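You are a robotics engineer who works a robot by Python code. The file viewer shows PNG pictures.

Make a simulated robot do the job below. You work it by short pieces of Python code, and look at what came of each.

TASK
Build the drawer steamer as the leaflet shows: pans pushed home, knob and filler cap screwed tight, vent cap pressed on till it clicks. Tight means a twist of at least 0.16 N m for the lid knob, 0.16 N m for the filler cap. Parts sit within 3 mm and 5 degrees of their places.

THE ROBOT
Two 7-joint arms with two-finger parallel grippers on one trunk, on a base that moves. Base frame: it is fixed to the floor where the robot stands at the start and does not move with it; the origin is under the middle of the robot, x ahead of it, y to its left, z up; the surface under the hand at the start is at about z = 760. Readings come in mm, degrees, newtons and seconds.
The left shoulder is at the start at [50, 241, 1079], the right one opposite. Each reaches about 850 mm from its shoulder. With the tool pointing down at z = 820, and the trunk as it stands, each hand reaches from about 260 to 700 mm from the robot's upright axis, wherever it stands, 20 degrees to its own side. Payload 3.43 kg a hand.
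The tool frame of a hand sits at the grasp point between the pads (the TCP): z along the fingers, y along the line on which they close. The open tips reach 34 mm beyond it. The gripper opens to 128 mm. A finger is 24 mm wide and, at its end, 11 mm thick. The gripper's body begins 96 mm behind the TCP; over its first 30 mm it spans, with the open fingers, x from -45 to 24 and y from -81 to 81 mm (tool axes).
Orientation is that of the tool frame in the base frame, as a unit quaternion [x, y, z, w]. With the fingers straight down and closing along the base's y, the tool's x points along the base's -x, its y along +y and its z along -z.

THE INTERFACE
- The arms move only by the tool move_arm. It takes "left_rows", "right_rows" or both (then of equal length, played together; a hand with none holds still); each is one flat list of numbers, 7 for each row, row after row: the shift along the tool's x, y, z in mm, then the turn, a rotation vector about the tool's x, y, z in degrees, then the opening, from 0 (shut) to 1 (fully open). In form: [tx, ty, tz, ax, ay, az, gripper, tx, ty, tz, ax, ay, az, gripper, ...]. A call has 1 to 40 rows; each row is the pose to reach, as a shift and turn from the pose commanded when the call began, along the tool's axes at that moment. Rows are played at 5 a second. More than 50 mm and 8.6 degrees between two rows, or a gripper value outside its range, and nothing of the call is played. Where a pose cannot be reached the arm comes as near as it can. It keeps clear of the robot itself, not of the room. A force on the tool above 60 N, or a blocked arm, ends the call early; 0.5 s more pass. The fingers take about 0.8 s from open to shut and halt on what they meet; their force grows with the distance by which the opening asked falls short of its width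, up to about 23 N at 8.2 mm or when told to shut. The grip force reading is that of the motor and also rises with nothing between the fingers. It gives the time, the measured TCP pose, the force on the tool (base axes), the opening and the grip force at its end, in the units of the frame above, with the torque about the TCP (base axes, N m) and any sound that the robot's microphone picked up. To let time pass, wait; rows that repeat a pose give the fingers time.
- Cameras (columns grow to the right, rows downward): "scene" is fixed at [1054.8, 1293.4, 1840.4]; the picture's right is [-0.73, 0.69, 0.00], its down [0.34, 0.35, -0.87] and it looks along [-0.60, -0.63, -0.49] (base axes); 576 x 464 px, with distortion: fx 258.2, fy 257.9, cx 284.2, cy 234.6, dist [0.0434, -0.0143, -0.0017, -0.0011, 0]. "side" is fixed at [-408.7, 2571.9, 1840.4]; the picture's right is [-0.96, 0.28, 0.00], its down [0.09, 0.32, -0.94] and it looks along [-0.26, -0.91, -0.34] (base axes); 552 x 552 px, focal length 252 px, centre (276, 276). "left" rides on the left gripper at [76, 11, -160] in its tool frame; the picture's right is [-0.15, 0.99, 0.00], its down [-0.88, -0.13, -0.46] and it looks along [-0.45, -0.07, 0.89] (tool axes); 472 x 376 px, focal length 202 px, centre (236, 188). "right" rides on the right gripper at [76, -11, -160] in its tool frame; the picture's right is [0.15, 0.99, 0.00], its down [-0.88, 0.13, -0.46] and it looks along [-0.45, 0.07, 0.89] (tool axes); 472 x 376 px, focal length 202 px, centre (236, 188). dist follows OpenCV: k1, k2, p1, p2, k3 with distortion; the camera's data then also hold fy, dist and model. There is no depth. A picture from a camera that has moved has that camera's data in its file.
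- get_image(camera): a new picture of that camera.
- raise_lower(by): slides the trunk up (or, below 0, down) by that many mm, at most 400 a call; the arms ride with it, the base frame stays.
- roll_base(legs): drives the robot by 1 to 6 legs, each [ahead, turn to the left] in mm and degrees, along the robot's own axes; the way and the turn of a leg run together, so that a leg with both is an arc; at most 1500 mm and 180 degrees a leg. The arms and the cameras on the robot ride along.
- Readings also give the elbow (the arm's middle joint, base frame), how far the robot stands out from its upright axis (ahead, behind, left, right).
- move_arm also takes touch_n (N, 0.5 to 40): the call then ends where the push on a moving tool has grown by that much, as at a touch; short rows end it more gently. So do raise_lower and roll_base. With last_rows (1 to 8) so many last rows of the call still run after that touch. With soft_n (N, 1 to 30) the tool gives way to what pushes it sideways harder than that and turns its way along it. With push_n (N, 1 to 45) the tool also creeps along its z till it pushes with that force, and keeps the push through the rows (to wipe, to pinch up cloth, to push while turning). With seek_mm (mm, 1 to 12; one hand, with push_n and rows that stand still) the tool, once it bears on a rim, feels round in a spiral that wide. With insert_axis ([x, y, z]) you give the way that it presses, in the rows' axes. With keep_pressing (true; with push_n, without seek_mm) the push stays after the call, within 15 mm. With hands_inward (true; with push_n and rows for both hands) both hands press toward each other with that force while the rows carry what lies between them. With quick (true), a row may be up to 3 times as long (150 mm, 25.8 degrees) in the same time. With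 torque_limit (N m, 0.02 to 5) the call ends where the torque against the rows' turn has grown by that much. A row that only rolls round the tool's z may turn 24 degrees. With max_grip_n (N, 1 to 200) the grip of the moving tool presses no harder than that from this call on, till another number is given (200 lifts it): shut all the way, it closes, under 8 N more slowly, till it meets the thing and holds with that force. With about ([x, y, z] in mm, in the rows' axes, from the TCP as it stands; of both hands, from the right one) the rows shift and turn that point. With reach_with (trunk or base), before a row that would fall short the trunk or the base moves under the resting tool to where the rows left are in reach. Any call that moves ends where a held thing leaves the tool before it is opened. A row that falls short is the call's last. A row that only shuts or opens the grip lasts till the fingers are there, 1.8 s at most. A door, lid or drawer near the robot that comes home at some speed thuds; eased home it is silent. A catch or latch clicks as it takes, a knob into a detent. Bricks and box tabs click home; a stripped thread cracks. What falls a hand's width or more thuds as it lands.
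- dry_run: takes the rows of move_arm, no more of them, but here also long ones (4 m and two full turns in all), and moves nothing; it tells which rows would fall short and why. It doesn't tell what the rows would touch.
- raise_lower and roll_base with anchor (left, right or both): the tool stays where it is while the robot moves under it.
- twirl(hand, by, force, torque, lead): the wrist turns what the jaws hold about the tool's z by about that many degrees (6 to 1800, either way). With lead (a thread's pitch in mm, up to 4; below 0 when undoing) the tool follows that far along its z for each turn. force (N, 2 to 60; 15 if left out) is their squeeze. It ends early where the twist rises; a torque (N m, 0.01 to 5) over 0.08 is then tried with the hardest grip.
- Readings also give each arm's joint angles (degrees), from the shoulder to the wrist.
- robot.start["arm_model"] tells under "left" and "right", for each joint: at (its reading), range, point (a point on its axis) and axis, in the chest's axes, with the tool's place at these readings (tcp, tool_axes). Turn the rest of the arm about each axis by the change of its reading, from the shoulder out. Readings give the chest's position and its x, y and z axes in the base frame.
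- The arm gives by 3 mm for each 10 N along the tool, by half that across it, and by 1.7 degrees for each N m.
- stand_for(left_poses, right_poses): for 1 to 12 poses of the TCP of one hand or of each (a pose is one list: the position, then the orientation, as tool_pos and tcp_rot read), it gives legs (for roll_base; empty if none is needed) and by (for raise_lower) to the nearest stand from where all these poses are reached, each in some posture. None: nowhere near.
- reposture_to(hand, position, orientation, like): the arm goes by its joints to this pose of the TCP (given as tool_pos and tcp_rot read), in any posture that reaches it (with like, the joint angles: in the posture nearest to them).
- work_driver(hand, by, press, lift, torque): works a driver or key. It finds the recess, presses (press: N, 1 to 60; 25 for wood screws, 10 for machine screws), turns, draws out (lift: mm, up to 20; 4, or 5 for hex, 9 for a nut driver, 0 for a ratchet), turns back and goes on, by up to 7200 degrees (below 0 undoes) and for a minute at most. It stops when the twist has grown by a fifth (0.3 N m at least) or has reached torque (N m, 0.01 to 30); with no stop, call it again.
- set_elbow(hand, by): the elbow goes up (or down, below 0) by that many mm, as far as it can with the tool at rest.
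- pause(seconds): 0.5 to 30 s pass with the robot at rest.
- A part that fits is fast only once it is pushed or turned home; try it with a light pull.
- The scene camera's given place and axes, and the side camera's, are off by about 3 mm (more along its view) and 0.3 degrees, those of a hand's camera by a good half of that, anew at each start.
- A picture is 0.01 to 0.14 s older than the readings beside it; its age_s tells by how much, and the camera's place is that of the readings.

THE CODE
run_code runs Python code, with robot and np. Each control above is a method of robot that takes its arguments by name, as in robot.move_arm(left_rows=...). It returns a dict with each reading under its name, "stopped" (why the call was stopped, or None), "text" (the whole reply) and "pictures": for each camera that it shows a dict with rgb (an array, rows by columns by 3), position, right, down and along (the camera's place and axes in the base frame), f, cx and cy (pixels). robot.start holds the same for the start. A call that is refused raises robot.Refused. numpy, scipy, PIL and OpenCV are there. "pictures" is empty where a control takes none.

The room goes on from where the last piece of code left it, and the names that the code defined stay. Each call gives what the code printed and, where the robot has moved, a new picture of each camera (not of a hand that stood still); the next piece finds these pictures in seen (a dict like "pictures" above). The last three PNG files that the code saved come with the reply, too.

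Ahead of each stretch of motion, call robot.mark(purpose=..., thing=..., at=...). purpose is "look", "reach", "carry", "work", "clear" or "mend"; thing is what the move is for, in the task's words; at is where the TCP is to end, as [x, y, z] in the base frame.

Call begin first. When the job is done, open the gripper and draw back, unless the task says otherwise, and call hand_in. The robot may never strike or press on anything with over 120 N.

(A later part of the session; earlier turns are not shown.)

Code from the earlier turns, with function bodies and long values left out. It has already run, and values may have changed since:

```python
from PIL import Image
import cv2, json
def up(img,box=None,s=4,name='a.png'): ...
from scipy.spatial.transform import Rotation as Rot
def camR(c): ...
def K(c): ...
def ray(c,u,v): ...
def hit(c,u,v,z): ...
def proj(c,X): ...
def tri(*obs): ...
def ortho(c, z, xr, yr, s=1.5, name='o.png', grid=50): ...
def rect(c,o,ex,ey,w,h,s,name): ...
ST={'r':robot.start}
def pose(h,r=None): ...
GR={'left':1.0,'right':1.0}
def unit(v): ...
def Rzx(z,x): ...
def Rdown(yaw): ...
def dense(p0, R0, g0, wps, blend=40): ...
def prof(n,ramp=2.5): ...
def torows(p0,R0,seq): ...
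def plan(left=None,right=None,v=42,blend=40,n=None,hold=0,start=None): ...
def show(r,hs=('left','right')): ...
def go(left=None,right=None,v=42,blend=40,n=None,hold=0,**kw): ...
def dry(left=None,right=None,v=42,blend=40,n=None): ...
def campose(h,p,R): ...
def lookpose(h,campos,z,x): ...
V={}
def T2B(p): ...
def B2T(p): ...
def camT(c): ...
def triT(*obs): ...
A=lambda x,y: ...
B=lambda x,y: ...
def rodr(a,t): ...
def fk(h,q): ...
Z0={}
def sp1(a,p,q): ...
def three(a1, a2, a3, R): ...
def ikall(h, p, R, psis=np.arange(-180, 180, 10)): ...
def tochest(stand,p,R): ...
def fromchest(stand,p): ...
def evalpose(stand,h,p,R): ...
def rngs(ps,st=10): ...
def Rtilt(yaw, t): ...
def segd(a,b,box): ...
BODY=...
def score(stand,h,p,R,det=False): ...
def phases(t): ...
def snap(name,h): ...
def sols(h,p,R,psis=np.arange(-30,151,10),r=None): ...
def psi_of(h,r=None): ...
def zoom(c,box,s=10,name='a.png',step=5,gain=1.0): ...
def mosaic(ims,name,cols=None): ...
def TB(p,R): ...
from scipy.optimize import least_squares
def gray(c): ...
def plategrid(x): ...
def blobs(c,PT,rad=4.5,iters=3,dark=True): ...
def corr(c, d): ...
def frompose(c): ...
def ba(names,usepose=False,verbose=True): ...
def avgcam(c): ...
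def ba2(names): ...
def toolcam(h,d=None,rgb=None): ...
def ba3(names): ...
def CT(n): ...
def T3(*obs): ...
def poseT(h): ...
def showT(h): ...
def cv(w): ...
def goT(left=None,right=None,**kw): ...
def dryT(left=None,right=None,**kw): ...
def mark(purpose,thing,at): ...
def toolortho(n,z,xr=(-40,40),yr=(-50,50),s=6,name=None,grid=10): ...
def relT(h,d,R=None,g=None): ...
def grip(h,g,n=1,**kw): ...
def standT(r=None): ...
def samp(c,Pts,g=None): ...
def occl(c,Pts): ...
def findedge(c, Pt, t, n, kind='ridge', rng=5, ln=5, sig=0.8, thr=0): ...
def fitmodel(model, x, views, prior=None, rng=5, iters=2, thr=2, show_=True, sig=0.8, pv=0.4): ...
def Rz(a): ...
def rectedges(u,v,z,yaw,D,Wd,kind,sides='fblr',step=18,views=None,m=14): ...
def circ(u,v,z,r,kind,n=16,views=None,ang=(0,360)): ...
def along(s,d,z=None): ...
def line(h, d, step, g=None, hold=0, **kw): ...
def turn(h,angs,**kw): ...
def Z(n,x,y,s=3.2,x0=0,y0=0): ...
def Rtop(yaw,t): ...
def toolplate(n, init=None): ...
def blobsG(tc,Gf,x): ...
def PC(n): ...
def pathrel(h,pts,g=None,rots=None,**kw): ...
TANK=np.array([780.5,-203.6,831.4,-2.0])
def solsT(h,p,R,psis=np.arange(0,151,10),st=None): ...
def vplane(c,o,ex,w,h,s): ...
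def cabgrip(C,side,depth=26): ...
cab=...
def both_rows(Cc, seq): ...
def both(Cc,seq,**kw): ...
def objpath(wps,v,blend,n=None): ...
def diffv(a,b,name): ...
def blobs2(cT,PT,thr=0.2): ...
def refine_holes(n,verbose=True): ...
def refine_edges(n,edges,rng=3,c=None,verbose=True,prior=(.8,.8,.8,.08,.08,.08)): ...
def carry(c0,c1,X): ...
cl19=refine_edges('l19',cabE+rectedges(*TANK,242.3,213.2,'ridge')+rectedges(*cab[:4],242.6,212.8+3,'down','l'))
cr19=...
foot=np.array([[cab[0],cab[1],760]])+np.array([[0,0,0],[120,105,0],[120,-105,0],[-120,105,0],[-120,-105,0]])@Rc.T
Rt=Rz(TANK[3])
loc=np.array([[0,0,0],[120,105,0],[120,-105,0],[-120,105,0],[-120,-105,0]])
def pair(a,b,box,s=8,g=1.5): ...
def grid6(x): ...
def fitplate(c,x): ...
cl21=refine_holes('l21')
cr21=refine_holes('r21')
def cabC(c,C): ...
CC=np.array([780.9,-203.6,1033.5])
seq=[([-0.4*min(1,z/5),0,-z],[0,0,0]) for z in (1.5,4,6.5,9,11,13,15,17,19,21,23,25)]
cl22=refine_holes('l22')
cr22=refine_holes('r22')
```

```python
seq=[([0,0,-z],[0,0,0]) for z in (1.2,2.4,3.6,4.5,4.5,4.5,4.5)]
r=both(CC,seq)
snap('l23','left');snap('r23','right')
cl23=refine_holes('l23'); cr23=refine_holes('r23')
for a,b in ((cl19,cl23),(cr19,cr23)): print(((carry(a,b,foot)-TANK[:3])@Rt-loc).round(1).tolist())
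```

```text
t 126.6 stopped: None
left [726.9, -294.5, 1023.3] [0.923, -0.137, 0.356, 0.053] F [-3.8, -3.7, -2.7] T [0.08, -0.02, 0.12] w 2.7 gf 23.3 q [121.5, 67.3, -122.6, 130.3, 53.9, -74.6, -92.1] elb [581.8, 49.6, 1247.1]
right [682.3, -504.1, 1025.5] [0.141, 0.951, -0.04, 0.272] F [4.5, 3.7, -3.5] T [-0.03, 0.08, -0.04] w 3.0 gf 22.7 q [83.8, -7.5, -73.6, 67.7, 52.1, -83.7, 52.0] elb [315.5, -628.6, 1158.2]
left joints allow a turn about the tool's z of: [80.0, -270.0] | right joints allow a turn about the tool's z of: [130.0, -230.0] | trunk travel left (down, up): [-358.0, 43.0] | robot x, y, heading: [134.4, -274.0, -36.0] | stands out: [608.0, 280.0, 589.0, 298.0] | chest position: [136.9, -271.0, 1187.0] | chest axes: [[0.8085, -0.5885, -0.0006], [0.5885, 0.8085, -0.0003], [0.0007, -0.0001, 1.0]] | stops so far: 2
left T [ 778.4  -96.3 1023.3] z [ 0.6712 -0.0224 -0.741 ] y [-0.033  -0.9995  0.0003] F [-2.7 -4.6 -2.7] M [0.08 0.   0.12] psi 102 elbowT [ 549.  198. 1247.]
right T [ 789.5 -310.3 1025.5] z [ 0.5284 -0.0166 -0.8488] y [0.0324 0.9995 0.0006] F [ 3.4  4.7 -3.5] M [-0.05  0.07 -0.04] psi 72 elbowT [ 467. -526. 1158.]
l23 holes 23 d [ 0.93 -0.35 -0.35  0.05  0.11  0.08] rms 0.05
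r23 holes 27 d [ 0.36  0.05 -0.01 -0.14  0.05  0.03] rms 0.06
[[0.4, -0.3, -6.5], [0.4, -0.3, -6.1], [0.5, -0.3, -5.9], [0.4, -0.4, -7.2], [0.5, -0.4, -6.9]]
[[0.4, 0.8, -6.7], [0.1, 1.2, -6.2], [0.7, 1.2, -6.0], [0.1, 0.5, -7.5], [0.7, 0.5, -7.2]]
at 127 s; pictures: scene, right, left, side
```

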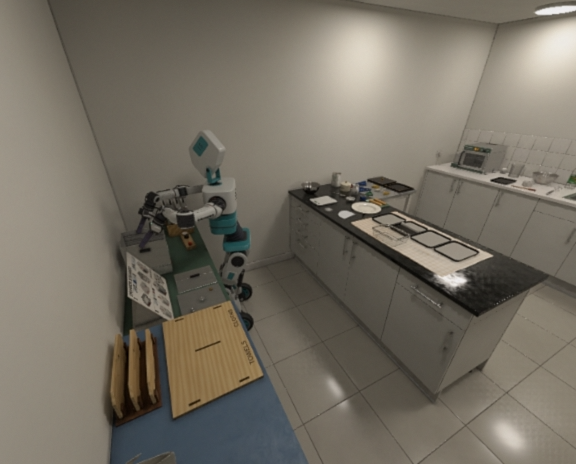

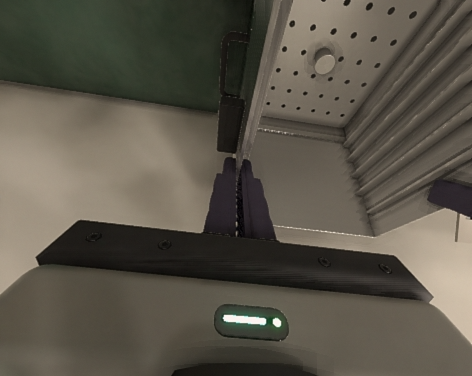

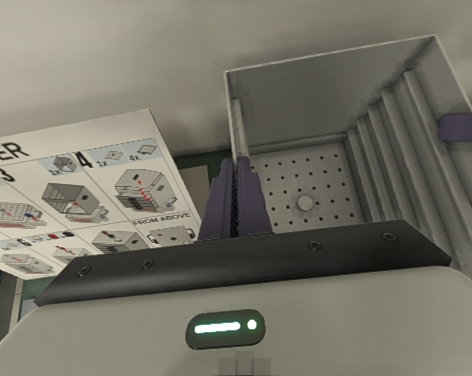

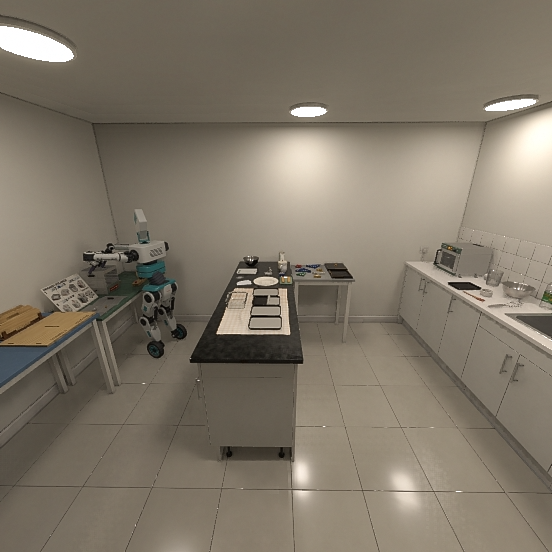

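```python
seq=[([0,0,-z],[0,0,0]) for z in (1.2,2.4,3.5,3.5,3.5,3.5)]
r=both(CC,seq)
snap('l24','left');snap('r24','right')
cl24=refine_holes('l24'); cr24=refine_holes('r24')
for a,b in ((cl19,cl24),(cr19,cr24)): print(((carry(a,b,foot)-TANK[:3])@Rt-loc).round(1).tolist())
```

```text
t 127.9 stopped: None
left [727.6, -294.7, 1022.5] [0.923, -0.137, 0.355, 0.054] F [-1.8, -0.8, 2.6] T [0.14, 0.15, 0.05] w 2.7 gf 23.2 q [121.3, 67.2, -122.6, 130.1, 53.9, -74.6, -92.0] elb [578.5, 47.1, 1248.7]
right [681.7, -504.2, 1024.0] [0.142, 0.951, -0.04, 0.273] F [8.0, 2.4, 0.1] T [0.04, 0.2, -0.05] w 3.0 gf 23.2 q [83.7, -7.4, -73.6, 67.7, 51.9, -83.6, 52.0] elb [314.7, -627.2, 1161.9]
left joints allow a turn about the tool's z of: [80.0, -270.0] | right joints allow a turn about the tool's z of: [130.0, -230.0] | trunk travel left (down, up): [-358.0, 43.0] | robot x, y, heading: [134.4, -274.0, -36.0] | stands out: [608.0, 280.0, 588.0, 298.0] | chest position: [137.0, -272.2, 1187.6] | chest axes: [[0.8086, -0.5884, -0.0002], [0.5884, 0.8086, -0.0003], [0.0003, 0.0002, 1.0]] | stops so far: 2
left T [ 779.1  -96.3 1022.5] z [ 0.6699 -0.0245 -0.742 ] y [-0.0338 -0.9994  0.0024] F [-1.5 -1.2  2.6] M [0.1  0.18 0.05] psi 102 elbowT [ 547.  195. 1249.]
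right T [ 789.  -310.6 1024. ] z [ 0.53   -0.0169 -0.8478] y [0.0342 0.9994 0.0015] F [7.1 4.4 0.1] M [-0.01  0.2  -0.05] psi 72 elbowT [ 466. -524. 1162.]
l24 holes 23 d [ 1.03 -0.37 -0.29  0.05  0.04  0.04] rms 0.04
r24 holes 27 d [ 1.   -0.17 -0.53 -0.16  0.04  0.02] rms 0.06
[[0.6, -0.4, -7.5], [0.6, -0.4, -7.3], [0.6, -0.4, -7.2], [0.6, -0.4, -7.8], [0.6, -0.4, -7.7]]
[[0.9, 0.8, -7.5], [0.7, 1.1, -6.7], [1.1, 1.1, -6.6], [0.7, 0.6, -8.4], [1.1, 0.6, -8.3]]
at 128 s; pictures: scene, side
```

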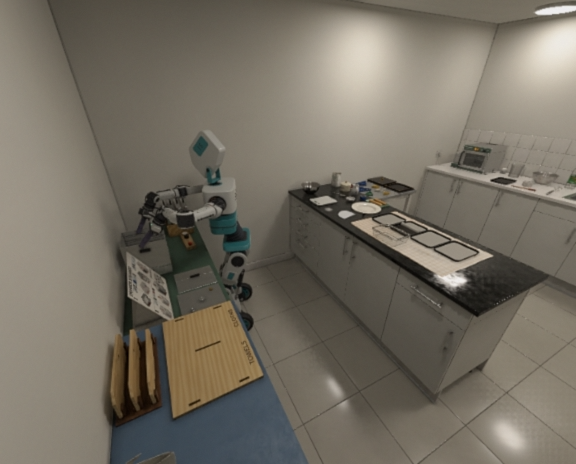

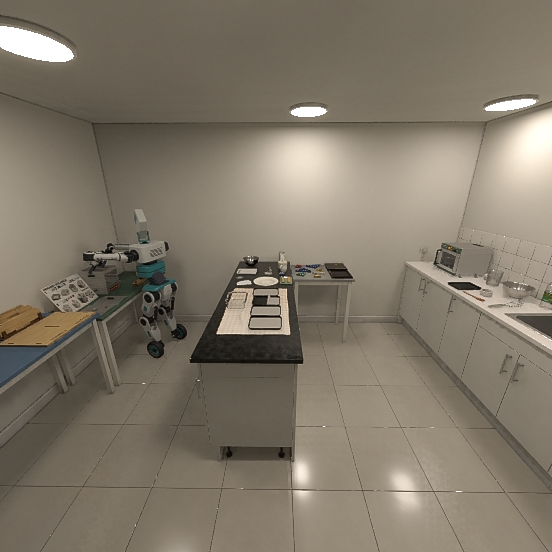

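```python
SA=standT(); print(SA)
Rins=Rzx(Rz(-2)[:,0],Rz(-2)[:,1]); Rpick=Rdown(-91)
def best(st,h,p,R):
    s=[x for x in solsT(h,p,R,np.arange(-60,151,10),st) if x[0][5]*(-1)>-25 and x[0][1]<90]
    out=[]
    pc,Rc_=tochest(st,p,R); Wc=pc-236*Rc_[:,2]
    if not s: return 'none D=%d'%np.linalg.norm(Wc-Z0[h]['S'])
    b=max(s,key=lambda x:x[2]); cl=min(min(segd(b[1],Wc,bb),segd(Wc,pc,bb)) for bb in BODY)-50
    return 'psi %s best %d m%d q%s E%s cl%d D%d'%(rngs(sorted(set(int(x[3]) for x in s))),b[3],b[2],b[0].round().astype(int).tolist(),fromchest(st,b[1]).round().astype(int).tolist(),cl,np.linalg.norm(Wc-Z0[h]['S']))
for d in (0,-60,-120):
    for u in (452,602):
        for z in (1045,1150): print(d,u,z,best(along(SA,d),'right',[u,-708,z],Rpick))
for d in (-200,-250,-300):
    for u in (370,625):
        for z in (858,960): print(d,u,z,best(along(SA,d),'right',[u,-203.6+(780-u)*0.035,z],Rins))
# finger profile
tc=toolcam('right')
for uv in ((223,156),(214,155),(207.5,171),(201.5,171),(182,228),(214,228)):
    dd=ray(tc,*uv); print(uv,(tc['position']+dd*(11.6-tc['position'][0])/dd[0]).round(1))
```

```text
[ 202.78238228 -227.46680074  -21.04253791 1187.6       ]
0 452 1045 psi [(70, 110)] best 100 m18 q[136, 67, -128, 109, 107, -90, 106] E[157, -768, 1276] cl248 D385
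0 452 1150 psi [(80, 110)] best 100 m14 q[148, 60, -129, 100, 118, -100, 103] E[161, -750, 1324] cl240 D423
0 602 1045 psi [(70, 130)] best 110 m28 q[118, 41, -119, 75, 112, -86, 98] E[302, -727, 1293] cl249 D507
0 602 1150 psi [(80, 130)] best 120 m17 q[132, 33, -130, 65, 126, -93, 91] E[303, -690, 1357] cl215 D537
-60 452 1045 psi [(70, 120)] best 100 m24 q[122, 60, -116, 95, 106, -91, 102] E[154, -744, 1272] cl273 D441
-60 452 1150 psi [(80, 120)] best 110 m14 q[143, 50, -132, 86, 121, -95, 95] E[154, -710, 1349] cl253 D474
-60 602 1045 psi [(-60, -60), (60, 140)] best 110 m25 q[110, 30, -114, 52, 112, -90, 88] E[303, -673, 1274] cl224 D566
-60 602 1150 psi [(70, 140)] best 120 m15 q[120, 21, -125, 36, 124, -100, 79] E[318, -632, 1324] cl176 D592
-120 452 1045 psi [(70, 120)] best 100 m23 q[114, 51, -110, 78, 105, -92, 95] E[152, -711, 1266] cl275 D498
-120 452 1150 psi [(80, 120)] best 110 m17 q[131, 42, -124, 68, 119, -97, 89] E[157, -678, 1338] cl245 D528
-120 602 1045 none D=625
-120 602 1150 none D=649
-200 370 858 psi [(-60, -40), (50, 90)] best -50 m12 q[-34, -11, -41, 99, -147, -21, -151] E[-142, -276, 928] cl-50 D425
-200 370 960 psi [(-60, 40)] best -30 m19 q[-25, -3, -58, 117, -89, -33, 152] E[-124, -324, 903] cl-50 D352
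-200 625 858 psi [(0, 110)] best 60 m10 q[44, -12, -92, 51, -56, -55, -155] E[201, -394, 974] cl78 D568
-200 625 960 psi [(0, 30), (70, 130)] best 90 m14 q[69, -9, -109, 72, -24, -70, -158] E[261, -438, 1071] cl152 D515
-250 370 858 psi [(-50, -30), (50, 110)] best -30 m16 q[-21, -7, -45, 96, 63, 24, 9] E[-140, -299, 896] cl-50 D436
-250 370 960 psi [(-50, 40), (80, 110)] best -10 m21 q[-9, 0, -59, 114, -75, -41, 150] E[-101, -351, 880] cl-50 D365
-250 625 858 psi [(20, 100)] best 60 m3 q[47, -19, -88, 32, -64, -46, -145] E[168, -343, 992] cl79 D596
-250 625 960 psi [(10, 20), (60, 130)] best 90 m12 q[68, -11, -107, 60, -26, -60, -156] E[216, -409, 1071] cl148 D547
-300 370 858 psi [(-40, -20), (50, 120)] best 90 m19 q[59, -1, -128, 92, -35, -95, -150] E[133, -436, 1018] cl74 D452
-300 370 960 psi [(-40, 40), (80, 130)] best 0 m22 q[0, 0, -57, 110, -67, -42, 150] E[-100, -350, 878] cl-24 D384
-300 625 858 none D=628
-300 625 960 psi [(40, 120)] best 70 m8 q[60, -15, -88, 44, -42, -44, -159] E[157, -363, 1042] cl126 D581
(223, 156) [ 11.6 -14.8  32.7]
(214, 155) [ 11.6 -23.7  32. ]
(207.5, 171) [ 11.6 -24.8  -9.5]
(201.5, 171) [ 11.6 -29.4 -11.1]
(182, 228) [ 11.6 -28.  -82.1]
(214, 228) [ 11.6 -12.8 -79.3]
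at 128 s; pictures: none, as the robot has not moved
```

```python
Rins=Rzx(Rz(-2)[:,0],-Rz(-2)[:,1]); Rpick=Rdown(89)
def best(st,h,p,R):
    pc,Rc_=tochest(st,p,R); Wc=pc-236*Rc_[:,2]
    s=[x for x in solsT(h,p,R,np.arange(-60,151,10),st) if x[0][5]<0 and x[0][1]<90]
    if not s: return 'none D=%d'%np.linalg.norm(Wc-Z0[h]['S'])
    cl=lambda b:min(min(segd(b[1],Wc,bb),segd(Wc,pc,bb)) for bb in BODY)-45
    b=max(s,key=lambda x:min(x[2],cl(x)))
    return 'psi %s best %d m%d q%s E%s cl%d D%d'%(rngs(sorted(set(int(x[3]) for x in s if cl(x)>0)) or [999]),b[3],b[2],b[0].round().astype(int).tolist(),fromchest(st,b[1]).round().astype(int).tolist(),cl(b),np.linalg.norm(Wc-Z0[h]['S']))
BODY=[([-130,-150,-235],[130,150,-80]),([-130,-165,-80],[130,165,110]),([-130,-130,150],[220,130,480]),([-200,-210,-520],[85,210,-280])]
for zc in (1120,1155,1187):
    print('chest',zc)
    for d,u,z in ((-60,452,1150),(-30,602,1150)): print(' ',d,u,z,best(along(SA,d,zc),'right',[u,-708,z],Rpick))
    for d in (-255,-285):
        for u,z in ((368,858),(368,960),(620,858)): print(' ',d,u,z,best(along(SA,d,zc),'right',[u,-203.6+(780-u)*0.035,z],Rins))
```

```text
chest 1120
  -60 452 1150 psi [(90, 120)] best 110 m11 q[146, 44, -131, 75, 125, -103, -89] E[163, -691, 1306] cl247 D506
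  -30 602 1150 psi [(100, 140)] best 130 m10 q[130, 19, -136, 36, 135, -104, -103] E[326, -627, 1299] cl165 D592
  -255 368 858 psi [(20, 120)] best 30 m34 q[21, 11, -86, 109, -65, -71, -9] E[14, -456, 833] cl5 D388
  -255 368 960 psi [(999, 999)] best 30 m21 q[25, 7, -81, 123, -54, -77, -27] E[45, -443, 841] cl-2 D328
  -255 620 858 psi [(10, 130)] best 70 m12 q[56, -11, -93, 54, -43, -53, 20] E[184, -395, 950] cl123 D561
  -285 368 858 psi [(20, 130)] best 50 m34 q[37, 11, -96, 106, -55, -79, -1] E[53, -471, 872] cl32 D398
  -285 368 960 psi [(30, 140)] best 40 m24 q[34, 8, -83, 120, -48, -79, -22] E[51, -454, 864] cl27 D340
  -285 620 858 psi [(20, 120)] best 70 m8 q[57, -15, -91, 44, -46, -47, 25] E[162, -366, 958] cl121 D581
chest 1155
  -60 452 1150 psi [(90, 120)] best 110 m15 q[145, 47, -132, 81, 123, -99, -87] E[157, -702, 1329] cl253 D489
  -30 602 1150 psi [(90, 130)] best 120 m14 q[127, 25, -126, 46, 126, -101, -97] E[314, -654, 1319] cl192 D577
  -255 368 858 psi [(20, 120)] best 50 m31 q[35, 10, -103, 103, -58, -83, 5] E[76, -473, 901] cl29 D412
  -255 368 960 psi [(999, 999)] best 30 m25 q[24, 9, -83, 118, -58, -74, -21] E[32, -451, 872] cl-2 D346
  -255 620 858 psi [(10, 120)] best 60 m8 q[49, -14, -87, 45, -56, -48, 24] E[168, -371, 962] cl98 D578
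  -285 368 858 psi [(20, 120)] best 40 m34 q[27, 11, -90, 100, -63, -71, 1] E[14, -456, 881] cl36 D422
  -285 368 960 psi [(30, 130)] best 40 m28 q[32, 10, -85, 116, -52, -76, -16] E[38, -459, 894] cl27 D358
  -285 620 858 psi [(30, 110)] best 70 m3 q[54, -19, -93, 32, -54, -44, 35] E[155, -337, 985] cl104 D597
chest 1187
  -60 452 1150 psi [(80, 120)] best 110 m14 q[143, 50, -132, 85, 121, -95, -85] E[154, -710, 1349] cl258 D475
  -30 602 1150 psi [(80, 130)] best 120 m18 q[126, 28, -127, 52, 125, -96, -94] E[307, -666, 1343] cl204 D565
  -255 368 858 psi [(30, 110)] best 40 m33 q[26, 10, -96, 96, -67, -75, 7] E[37, -462, 910] cl36 D436
  -255 368 960 psi [(999, 999)] best 40 m29 q[31, 11, -92, 114, -57, -80, -11] E[58, -470, 921] cl-2 D365
  -255 620 858 psi [(20, 100)] best 60 m4 q[47, -19, -88, 33, -63, -46, 34] E[164, -345, 991] cl85 D595
  -285 368 858 psi [(20, 110)] best 40 m33 q[26, 10, -91, 94, -67, -69, 7] E[9, -451, 909] cl44 D445
  -285 368 960 psi [(20, 130)] best 40 m32 q[30, 11, -87, 111, -55, -74, -11] E[29, -461, 922] cl27 D376
  -285 620 858 none D=614
at 128 s; pictures: none, as the robot has not moved
```

```python
mark('clear','cabinet',poseT('left')[0]+[-10,0,75])
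r=robot.move_arm(left_rows=[0,0,0,0,0,0,22/128],right_rows=[0,0,0,0,0,0,22/128]); ST['r']=r; GR['left']=GR['right']=22/128; show(r)
r=goT(left=[relT('left',[0,0,72])],right=[relT('right',[0,0,72])],v=26)
snap('l25','left');snap('r25','right')
cl25=refine_holes('l25'); cr25=refine_holes('r25')
CAB=fitmodel(lambda x:rectedges(*x,242.6,212.8,'ridge'),[781,-203.5,1015.4,-2],{'l':cl25,'r':cr25},rng=3,pv=0.2)
mark('reach','pan 1',[452,-708,1125])
r=robot.roll_base(legs=[[-110,0]]); ST['r']=r; show(r); print(standT())
snap('l26','left');snap('r26','right')
up(V['l26']['rgb'],(0,0,472,280),3.2,'a.png');up(V['r26']['rgb'],(0,0,472,280),3.2,'b.png')
```

```text
t 129.6 stopped: None
left [728.2, -294.9, 1024.4] [0.923, -0.138, 0.356, 0.054] F [0.4, 0.2, -1.0] T [0.0, -0.02, 0.03] w 21.8 gf 0.1 q [121.2, 67.2, -122.5, 130.0, 54.0, -74.6, -92.1] elb [578.5, 47.1, 1248.7]
right [682.2, -504.5, 1024.2] [0.141, 0.951, -0.04, 0.273] F [-0.1, 0.3, -0.3] T [-0.05, -0.03, -0.02] w 21.9 gf 0.2 q [83.7, -7.6, -73.6, 67.4, 51.9, -83.6, 51.9] elb [316.7, -625.6, 1158.5]
left joints allow a turn about the tool's z of: [80.0, -270.0] | right joints allow a turn about the tool's z of: [130.0, -230.0] | trunk travel left (down, up): [-358.0, 43.0] | robot x, y, heading: [134.4, -274.0, -36.0] | stands out: [612.0, 280.0, 588.0, 298.0] | chest position: [136.7, -272.4, 1187.6] | chest axes: [[0.8085, -0.5885, 0.0], [0.5885, 0.8085, 0.0], [0.0, 0.0, 1.0]] | stops so far: 2
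t 130.8 stopped: None
left [725.7, -295.0, 1091.9] [0.923, -0.137, 0.355, 0.054] F [-0.2, -0.7, 0.5] T [-0.03, 0.02, 0.01] w 21.8 gf 0.1 q [128.1, 66.9, -115.7, 127.8, 65.9, -80.4, -99.5] elb [574.7, 52.7, 1266.9]
right [682.3, -503.0, 1092.7] [0.141, 0.951, -0.04, 0.273] F [-0.3, 0.2, -0.4] T [-0.01, 0.03, -0.03] w 21.9 gf 0.1 q [90.3, -9.5, -68.3, 64.1, 55.4, -89.0, 48.7] elb [321.6, -615.4, 1195.9]
left joints allow a turn about the tool's z of: [70.0, -270.0] | right joints allow a turn about the tool's z of: [130.0, -220.0] | trunk travel left (down, up): [-358.0, 43.0] | robot x, y, heading: [134.4, -274.0, -36.0] | stands out: [610.0, 280.0, 586.0, 299.0] | chest position: [136.7, -272.4, 1187.5] | chest axes: [[0.8085, -0.5885, 0.0], [0.5885, 0.8085, 0.0001], [0.0, -0.0001, 1.0]] | stops so far: 2
left T [ 777.3  -97.1 1091.9] z [ 0.6699 -0.0245 -0.742 ] y [-0.0338 -0.9994  0.0024] F [-0.  -0.7  0.5] M [-0.03  0.01  0.01] psi 98 elbowT [ 541.  200. 1267.]
right T [ 789.2 -309.3 1092.7] z [ 0.5301 -0.0164 -0.8478] y [0.0323 0.9995 0.0009] F [-0.3  0.1 -0.4] M [-0.02  0.03 -0.03] psi 72 elbowT [ 470. -511. 1196.]
l25 holes 16 d [ 0.71 -0.65 -0.14  0.05  0.07  0.01] rms 0.06
r25 holes 24 d [-0.16 -0.47 -1.26 -0.04  0.04  0.02] rms 0.07
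fit [ 780.18 -203.52 1016.26   -1.72] sd [0.29 0.18 0.29 0.1 ] n {'l': 26, 'r': 25} mad 0.11
t 131.8 stopped: None
left [634.5, -227.4, 1093.5] [0.922, -0.137, 0.358, 0.054] F [-1.0, 0.6, 0.1] T [-0.04, -0.06, -0.02] w 21.8 gf 0.1 q [128.1, 66.9, -115.7, 127.9, 65.7, -80.4, -99.4] elb [481.8, 118.8, 1264.1]
right [588.6, -435.8, 1094.2] [0.142, 0.95, -0.041, 0.275] F [0.1, 0.3, 0.4] T [-0.01, -0.11, -0.06] w 21.9 gf 0.0 q [90.3, -9.5, -68.3, 64.3, 55.3, -88.9, 48.9] elb [233.2, -552.6, 1196.2]
trunk travel left (down, up): [-358.0, 43.0] | robot x, y, heading: [44.4, -202.8, -35.8] | stands out: [608.0, 280.0, 586.0, 299.0] | chest position: [44.9, -203.7, 1186.1] | chest axes: [[0.8085, -0.5884, 0.0033], [0.5884, 0.8086, 0.0], [-0.0027, 0.002, 1.0]] | stops so far: 2
[  96.09150909 -185.13811569  -21.0459093  1186.1       ]
at 132 s; pictures: scene, right, left, side, a.png, b.png
```

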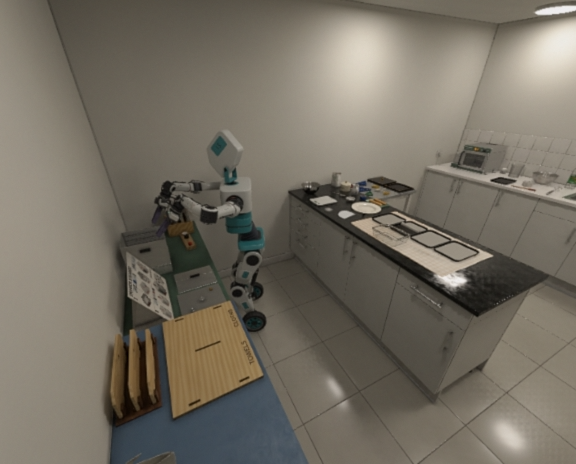

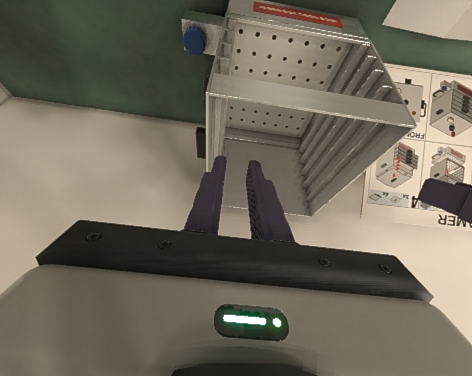

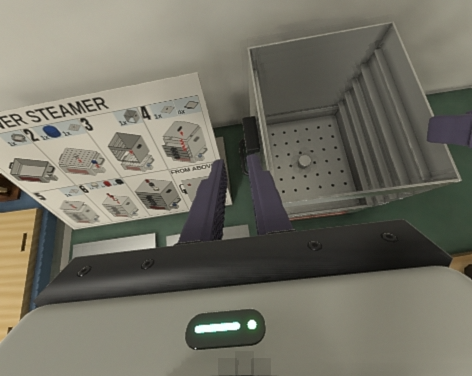

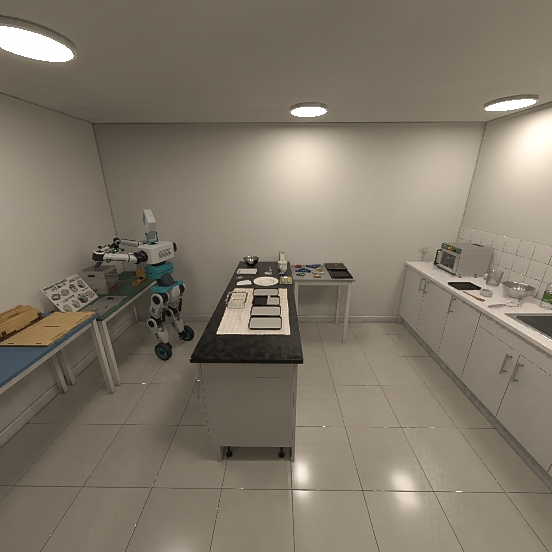

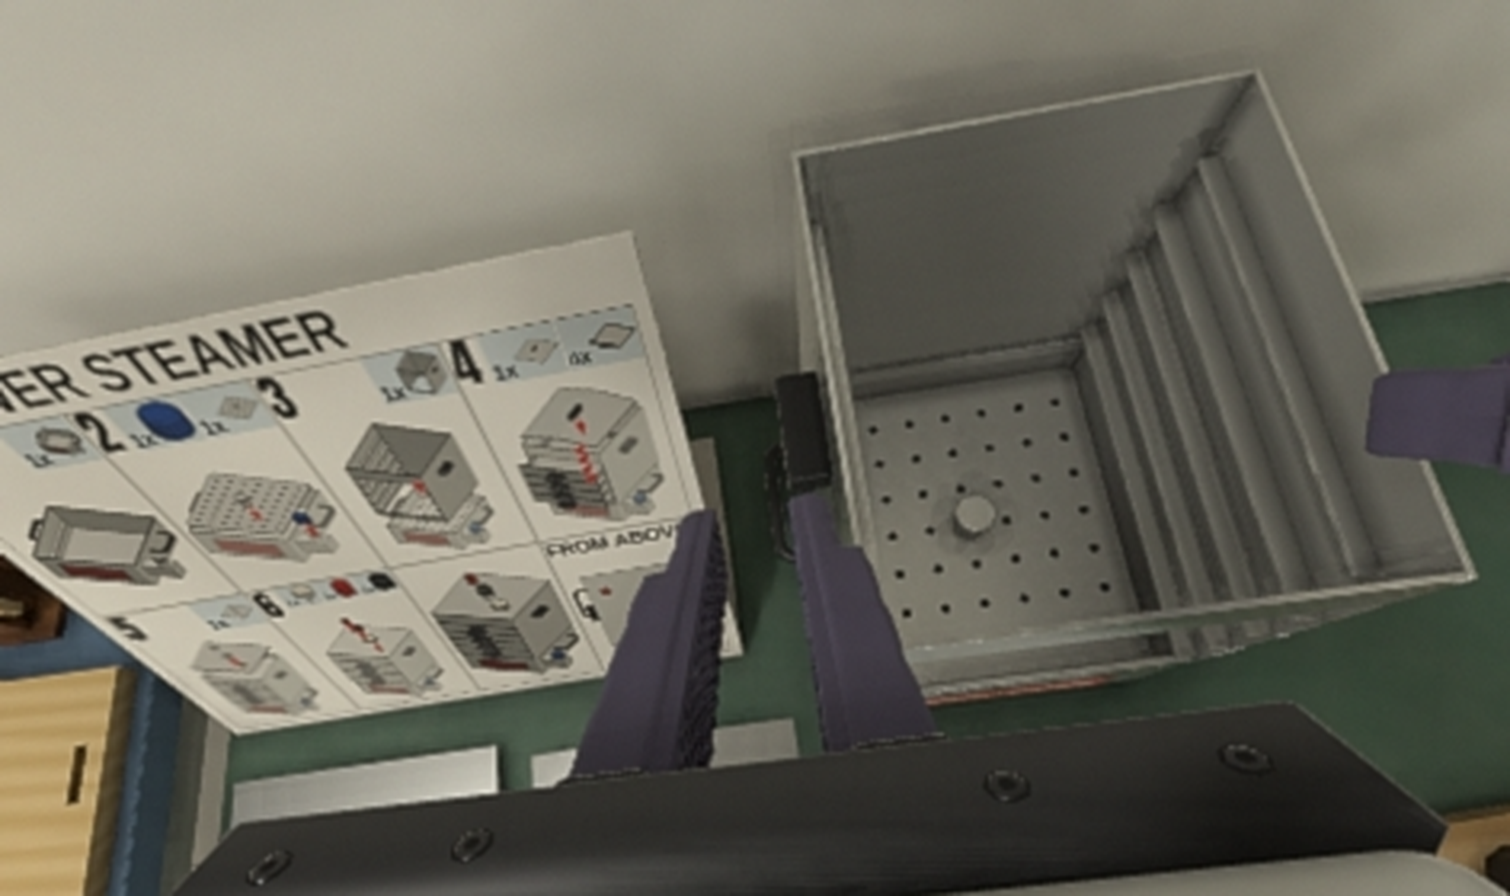

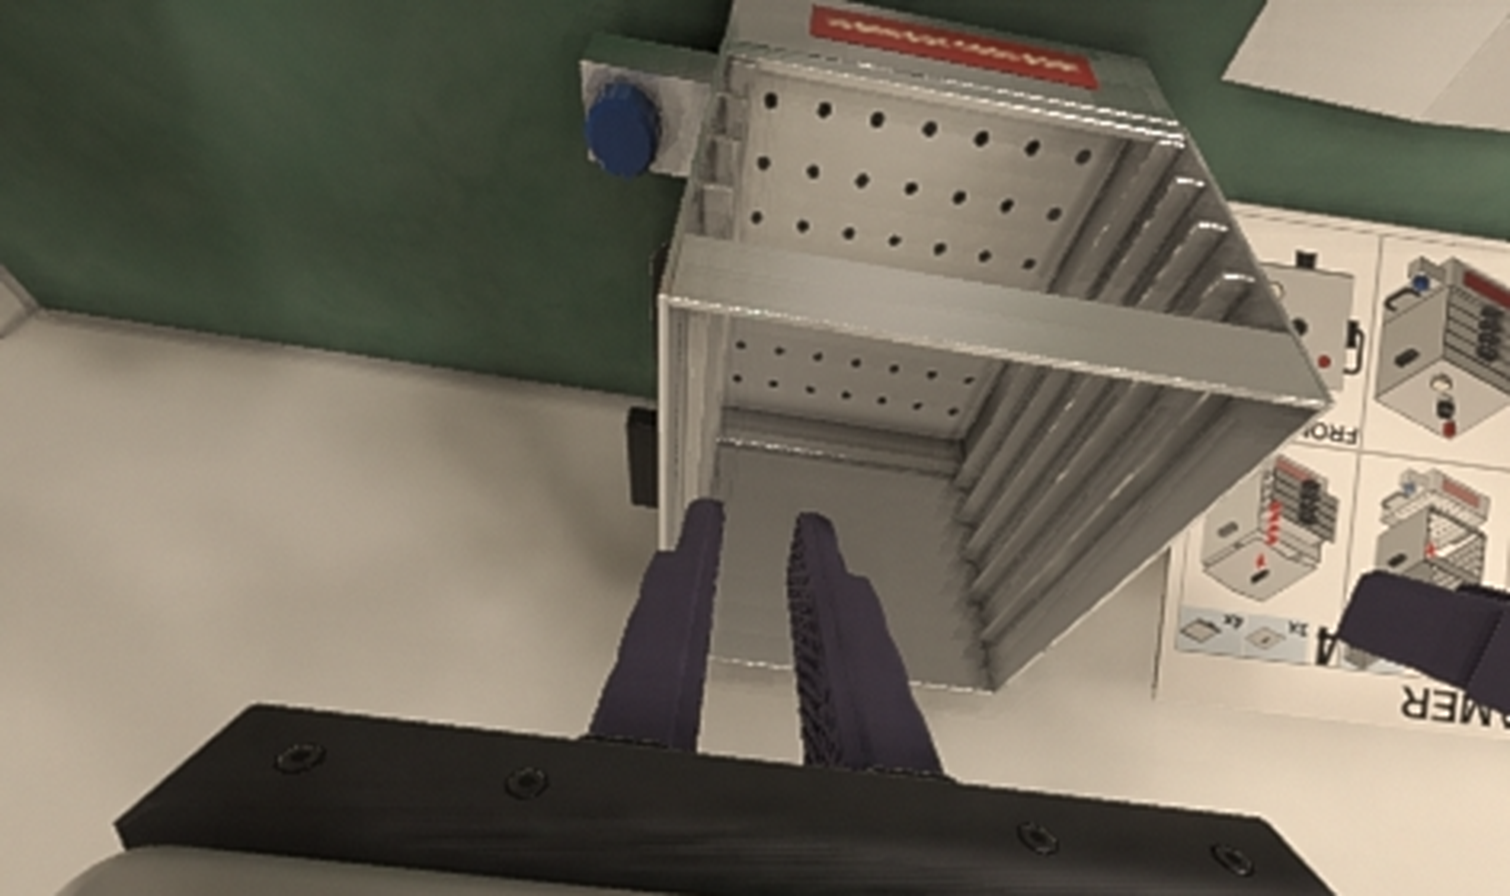

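```python
CAB=np.array([780.5,-203.5,1015.8,-1.85])
cr26=refine_holes('r26'); cl26=refine_holes('l26')
def frontview(c,x=-123,s=4.2,name=None,z0=1030,h=280,y0=125,w=250):
    cc=cabC(c,CAB); im=rect(cc,np.array([x,y0,z0],float),np.array([0,-1.,0]),np.array([0,0,-1.]),w,h,s,None)
    im=np.clip(im*1.25,0,255).astype(np.uint8); ov=im.copy()
    for z in range(int(z0)//10*10,int(z0-h),-10):
        y=int((z0-z)*s); cv2.line(ov,(0,y),(im.shape[1],y),(255,255,0),1)
        for I in (im,ov): cv2.putText(I,str(z),(2,y-2),0,0.4,(255,255,0),1)
    for yy in range(int(y0)//20*20,int(y0-w),-20):
        X=int((y0-yy)*s); cv2.line(ov,(X,0),(X,im.shape[0]),(255,255,0),1)
        for I in (im,ov): cv2.putText(I,str(yy),(X+2,12),0,0.4,(255,255,0),1)
    im=cv2.addWeighted(im,0.8,ov,0.2,0)
    if name: Image.fromarray(im).save(name)
    return im
frontview(cr26,name='a.png')
wr=[([560,-520,1135],Rtilt(45,14),0.25),([455,-708,1125],Rpick,30/128)]
wl=[([676,-122,1108],Rtilt(-90,35),0.)]
d=dryT(left=wl,right=wr,v=44,blend=80)
if 'every row' in d['text']:
    r=goT(left=wl,right=wr,v=44,blend=80)
    snap('l27','left');snap('r27','right'); up(V['r27']['rgb'],(0,0,472,280),3.2,'b.png')
```

```text
r26 holes 34 d [-0.84  0.36  0.68 -0.25  0.16 -0.01] rms 0.07
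l26 holes 35 d [ 1.37 -0.51 -0.2   0.15  0.15  0.03] rms 0.06
every row is in reach
t 135.8 stopped: None
left [621.9, -295.7, 1106.2] [0.757, 0.581, -0.24, 0.181] F [0.4, 0.6, 0.0] T [-0.02, -0.02, 0.01] w 0.0 gf 17.9 q [115.0, 62.9, -104.2, 89.8, 125.5, -72.6, -44.6] elb [502.3, 89.5, 1253.9]
right [258.1, -803.3, 1121.8] [-0.601, 0.799, 0.003, -0.001] F [0.4, 0.7, -0.5] T [0.02, 0.0, 0.03] w 31.3 gf 0.0 q [107.9, 48.4, -87.0, 71.9, 96.7, -109.4, -85.0] elb [-16.5, -729.2, 1258.8]
left joints allow a turn about the tool's z of: [130.0, -230.0] | right joints allow a turn about the tool's z of: [260.0, -80.0] | trunk travel left (down, up): [-358.0, 43.0] | robot x, y, heading: [44.4, -202.9, -35.8] | stands out: [593.0, 280.0, 572.0, 520.0] | chest position: [46.1, -205.8, 1189.3] | chest axes: [[0.8085, -0.5884, 0.0], [0.5884, 0.8085, 0.0], [0.0, 0.0, 1.0]] | stops so far: 2
left T [ 677.2 -124.7 1106.2] z [-0.0047 -0.5731 -0.8195] y [ 1.     -0.0013 -0.0048] F [0.2 0.7 0. ] M [-0.01 -0.02  0.01] psi 92 elbowT [ 462.  216. 1254.]
right T [ 457.2 -709.1 1121.8] z [-0.006   0.0021 -1.    ] y [-0.9998  0.0192  0.006 ] F [ 0.2  0.8 -0.5] M [0.02 0.01 0.03] psi 84 elbowT [ 173. -709. 1259.]
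at 136 s; pictures: scene, right, left, side, a.png, b.png
```

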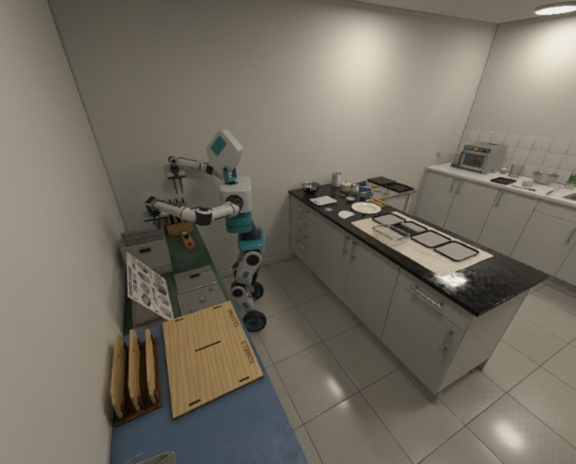

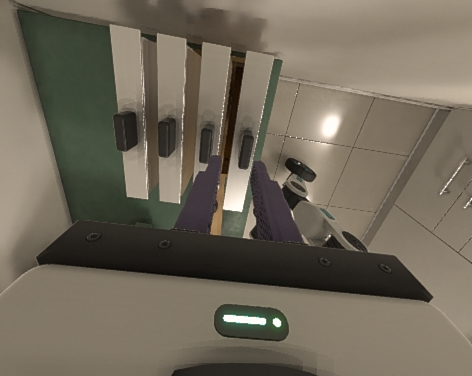

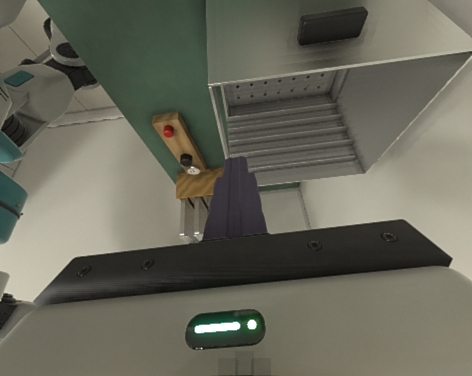

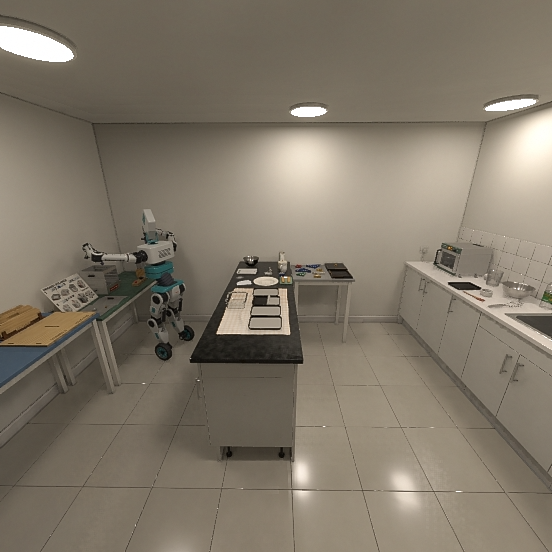

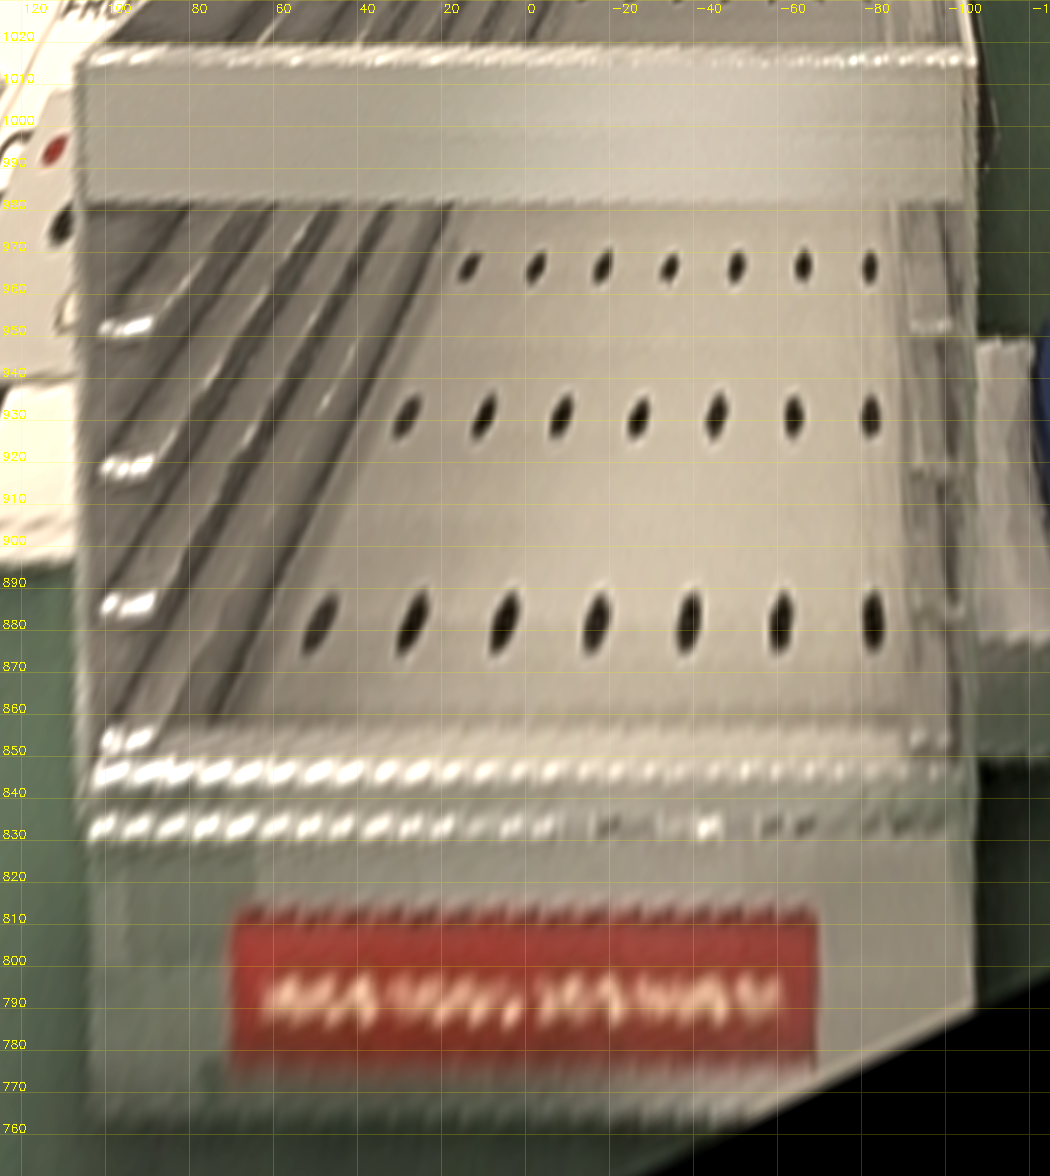

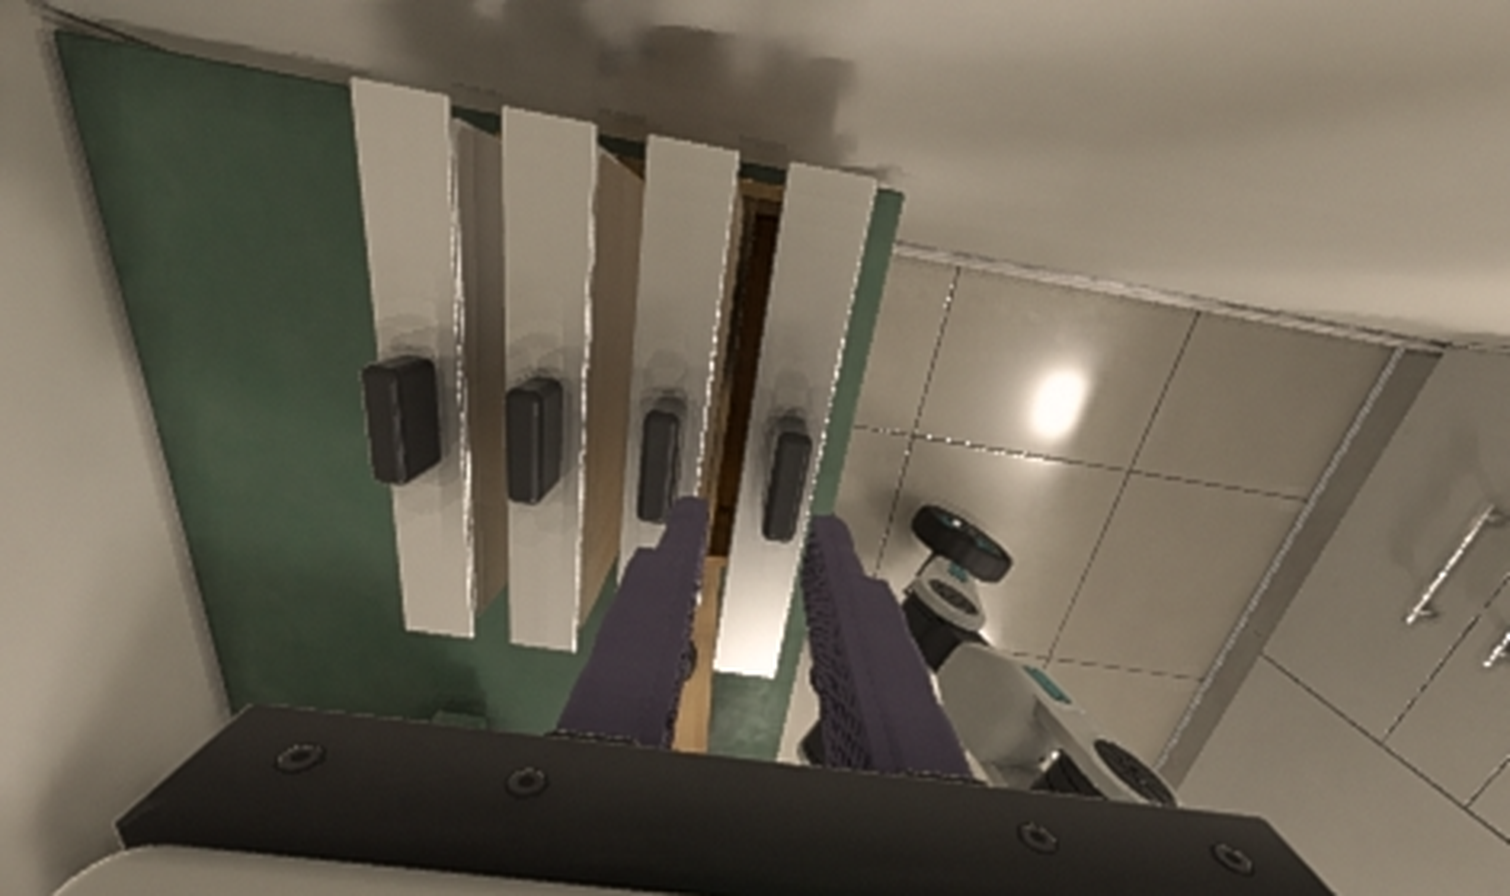

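```python
print('pan4 corners',T3(Z('r27',474,637),('r6',124.3,186.3)),T3(Z('r27',405,630),('r6',128,212.3)))
print('pan3 corners',T3(Z('r27',577,652),('r6',119.3,137)),T3(Z('r27',511,643),('r6',123,169.7)))
print('pan1 corner',T3(Z('r27',716,671),('r6',107.7,47.3)))
mosaic([ortho(CT('r27'),1008,(425,630),(-830,-590),3.4,None,10),ortho(CT('r27'),1044,(425,630),(-770,-650),3.4,None,10)],'a.png')
zoom(V['r27'],(105,100,265,180),9,'b.png',gain=1.8);
```

```text
pan4 corners (array([ 584.6, -609.6, 1006.9]), [[-0.1, 0.0], [-0.0, -0.2]]) (array([ 616.8, -610. , 1007.4]), [[0.2, -0.1], [-0.0, 0.3]])
pan3 corners (array([ 534.3, -607. , 1006.6]), [[-0.0, 0.0], [-0.0, -0.0]]) (array([ 566.5, -608.3, 1006.8]), [[0.0, -0.0], [0.0, 0.1]])
pan1 corner (array([ 465.6, -604.7, 1007.2]), [[-0.6, -0.1], [-0.2, -1.7]])
at 136 s; pictures: a.png, b.png
```

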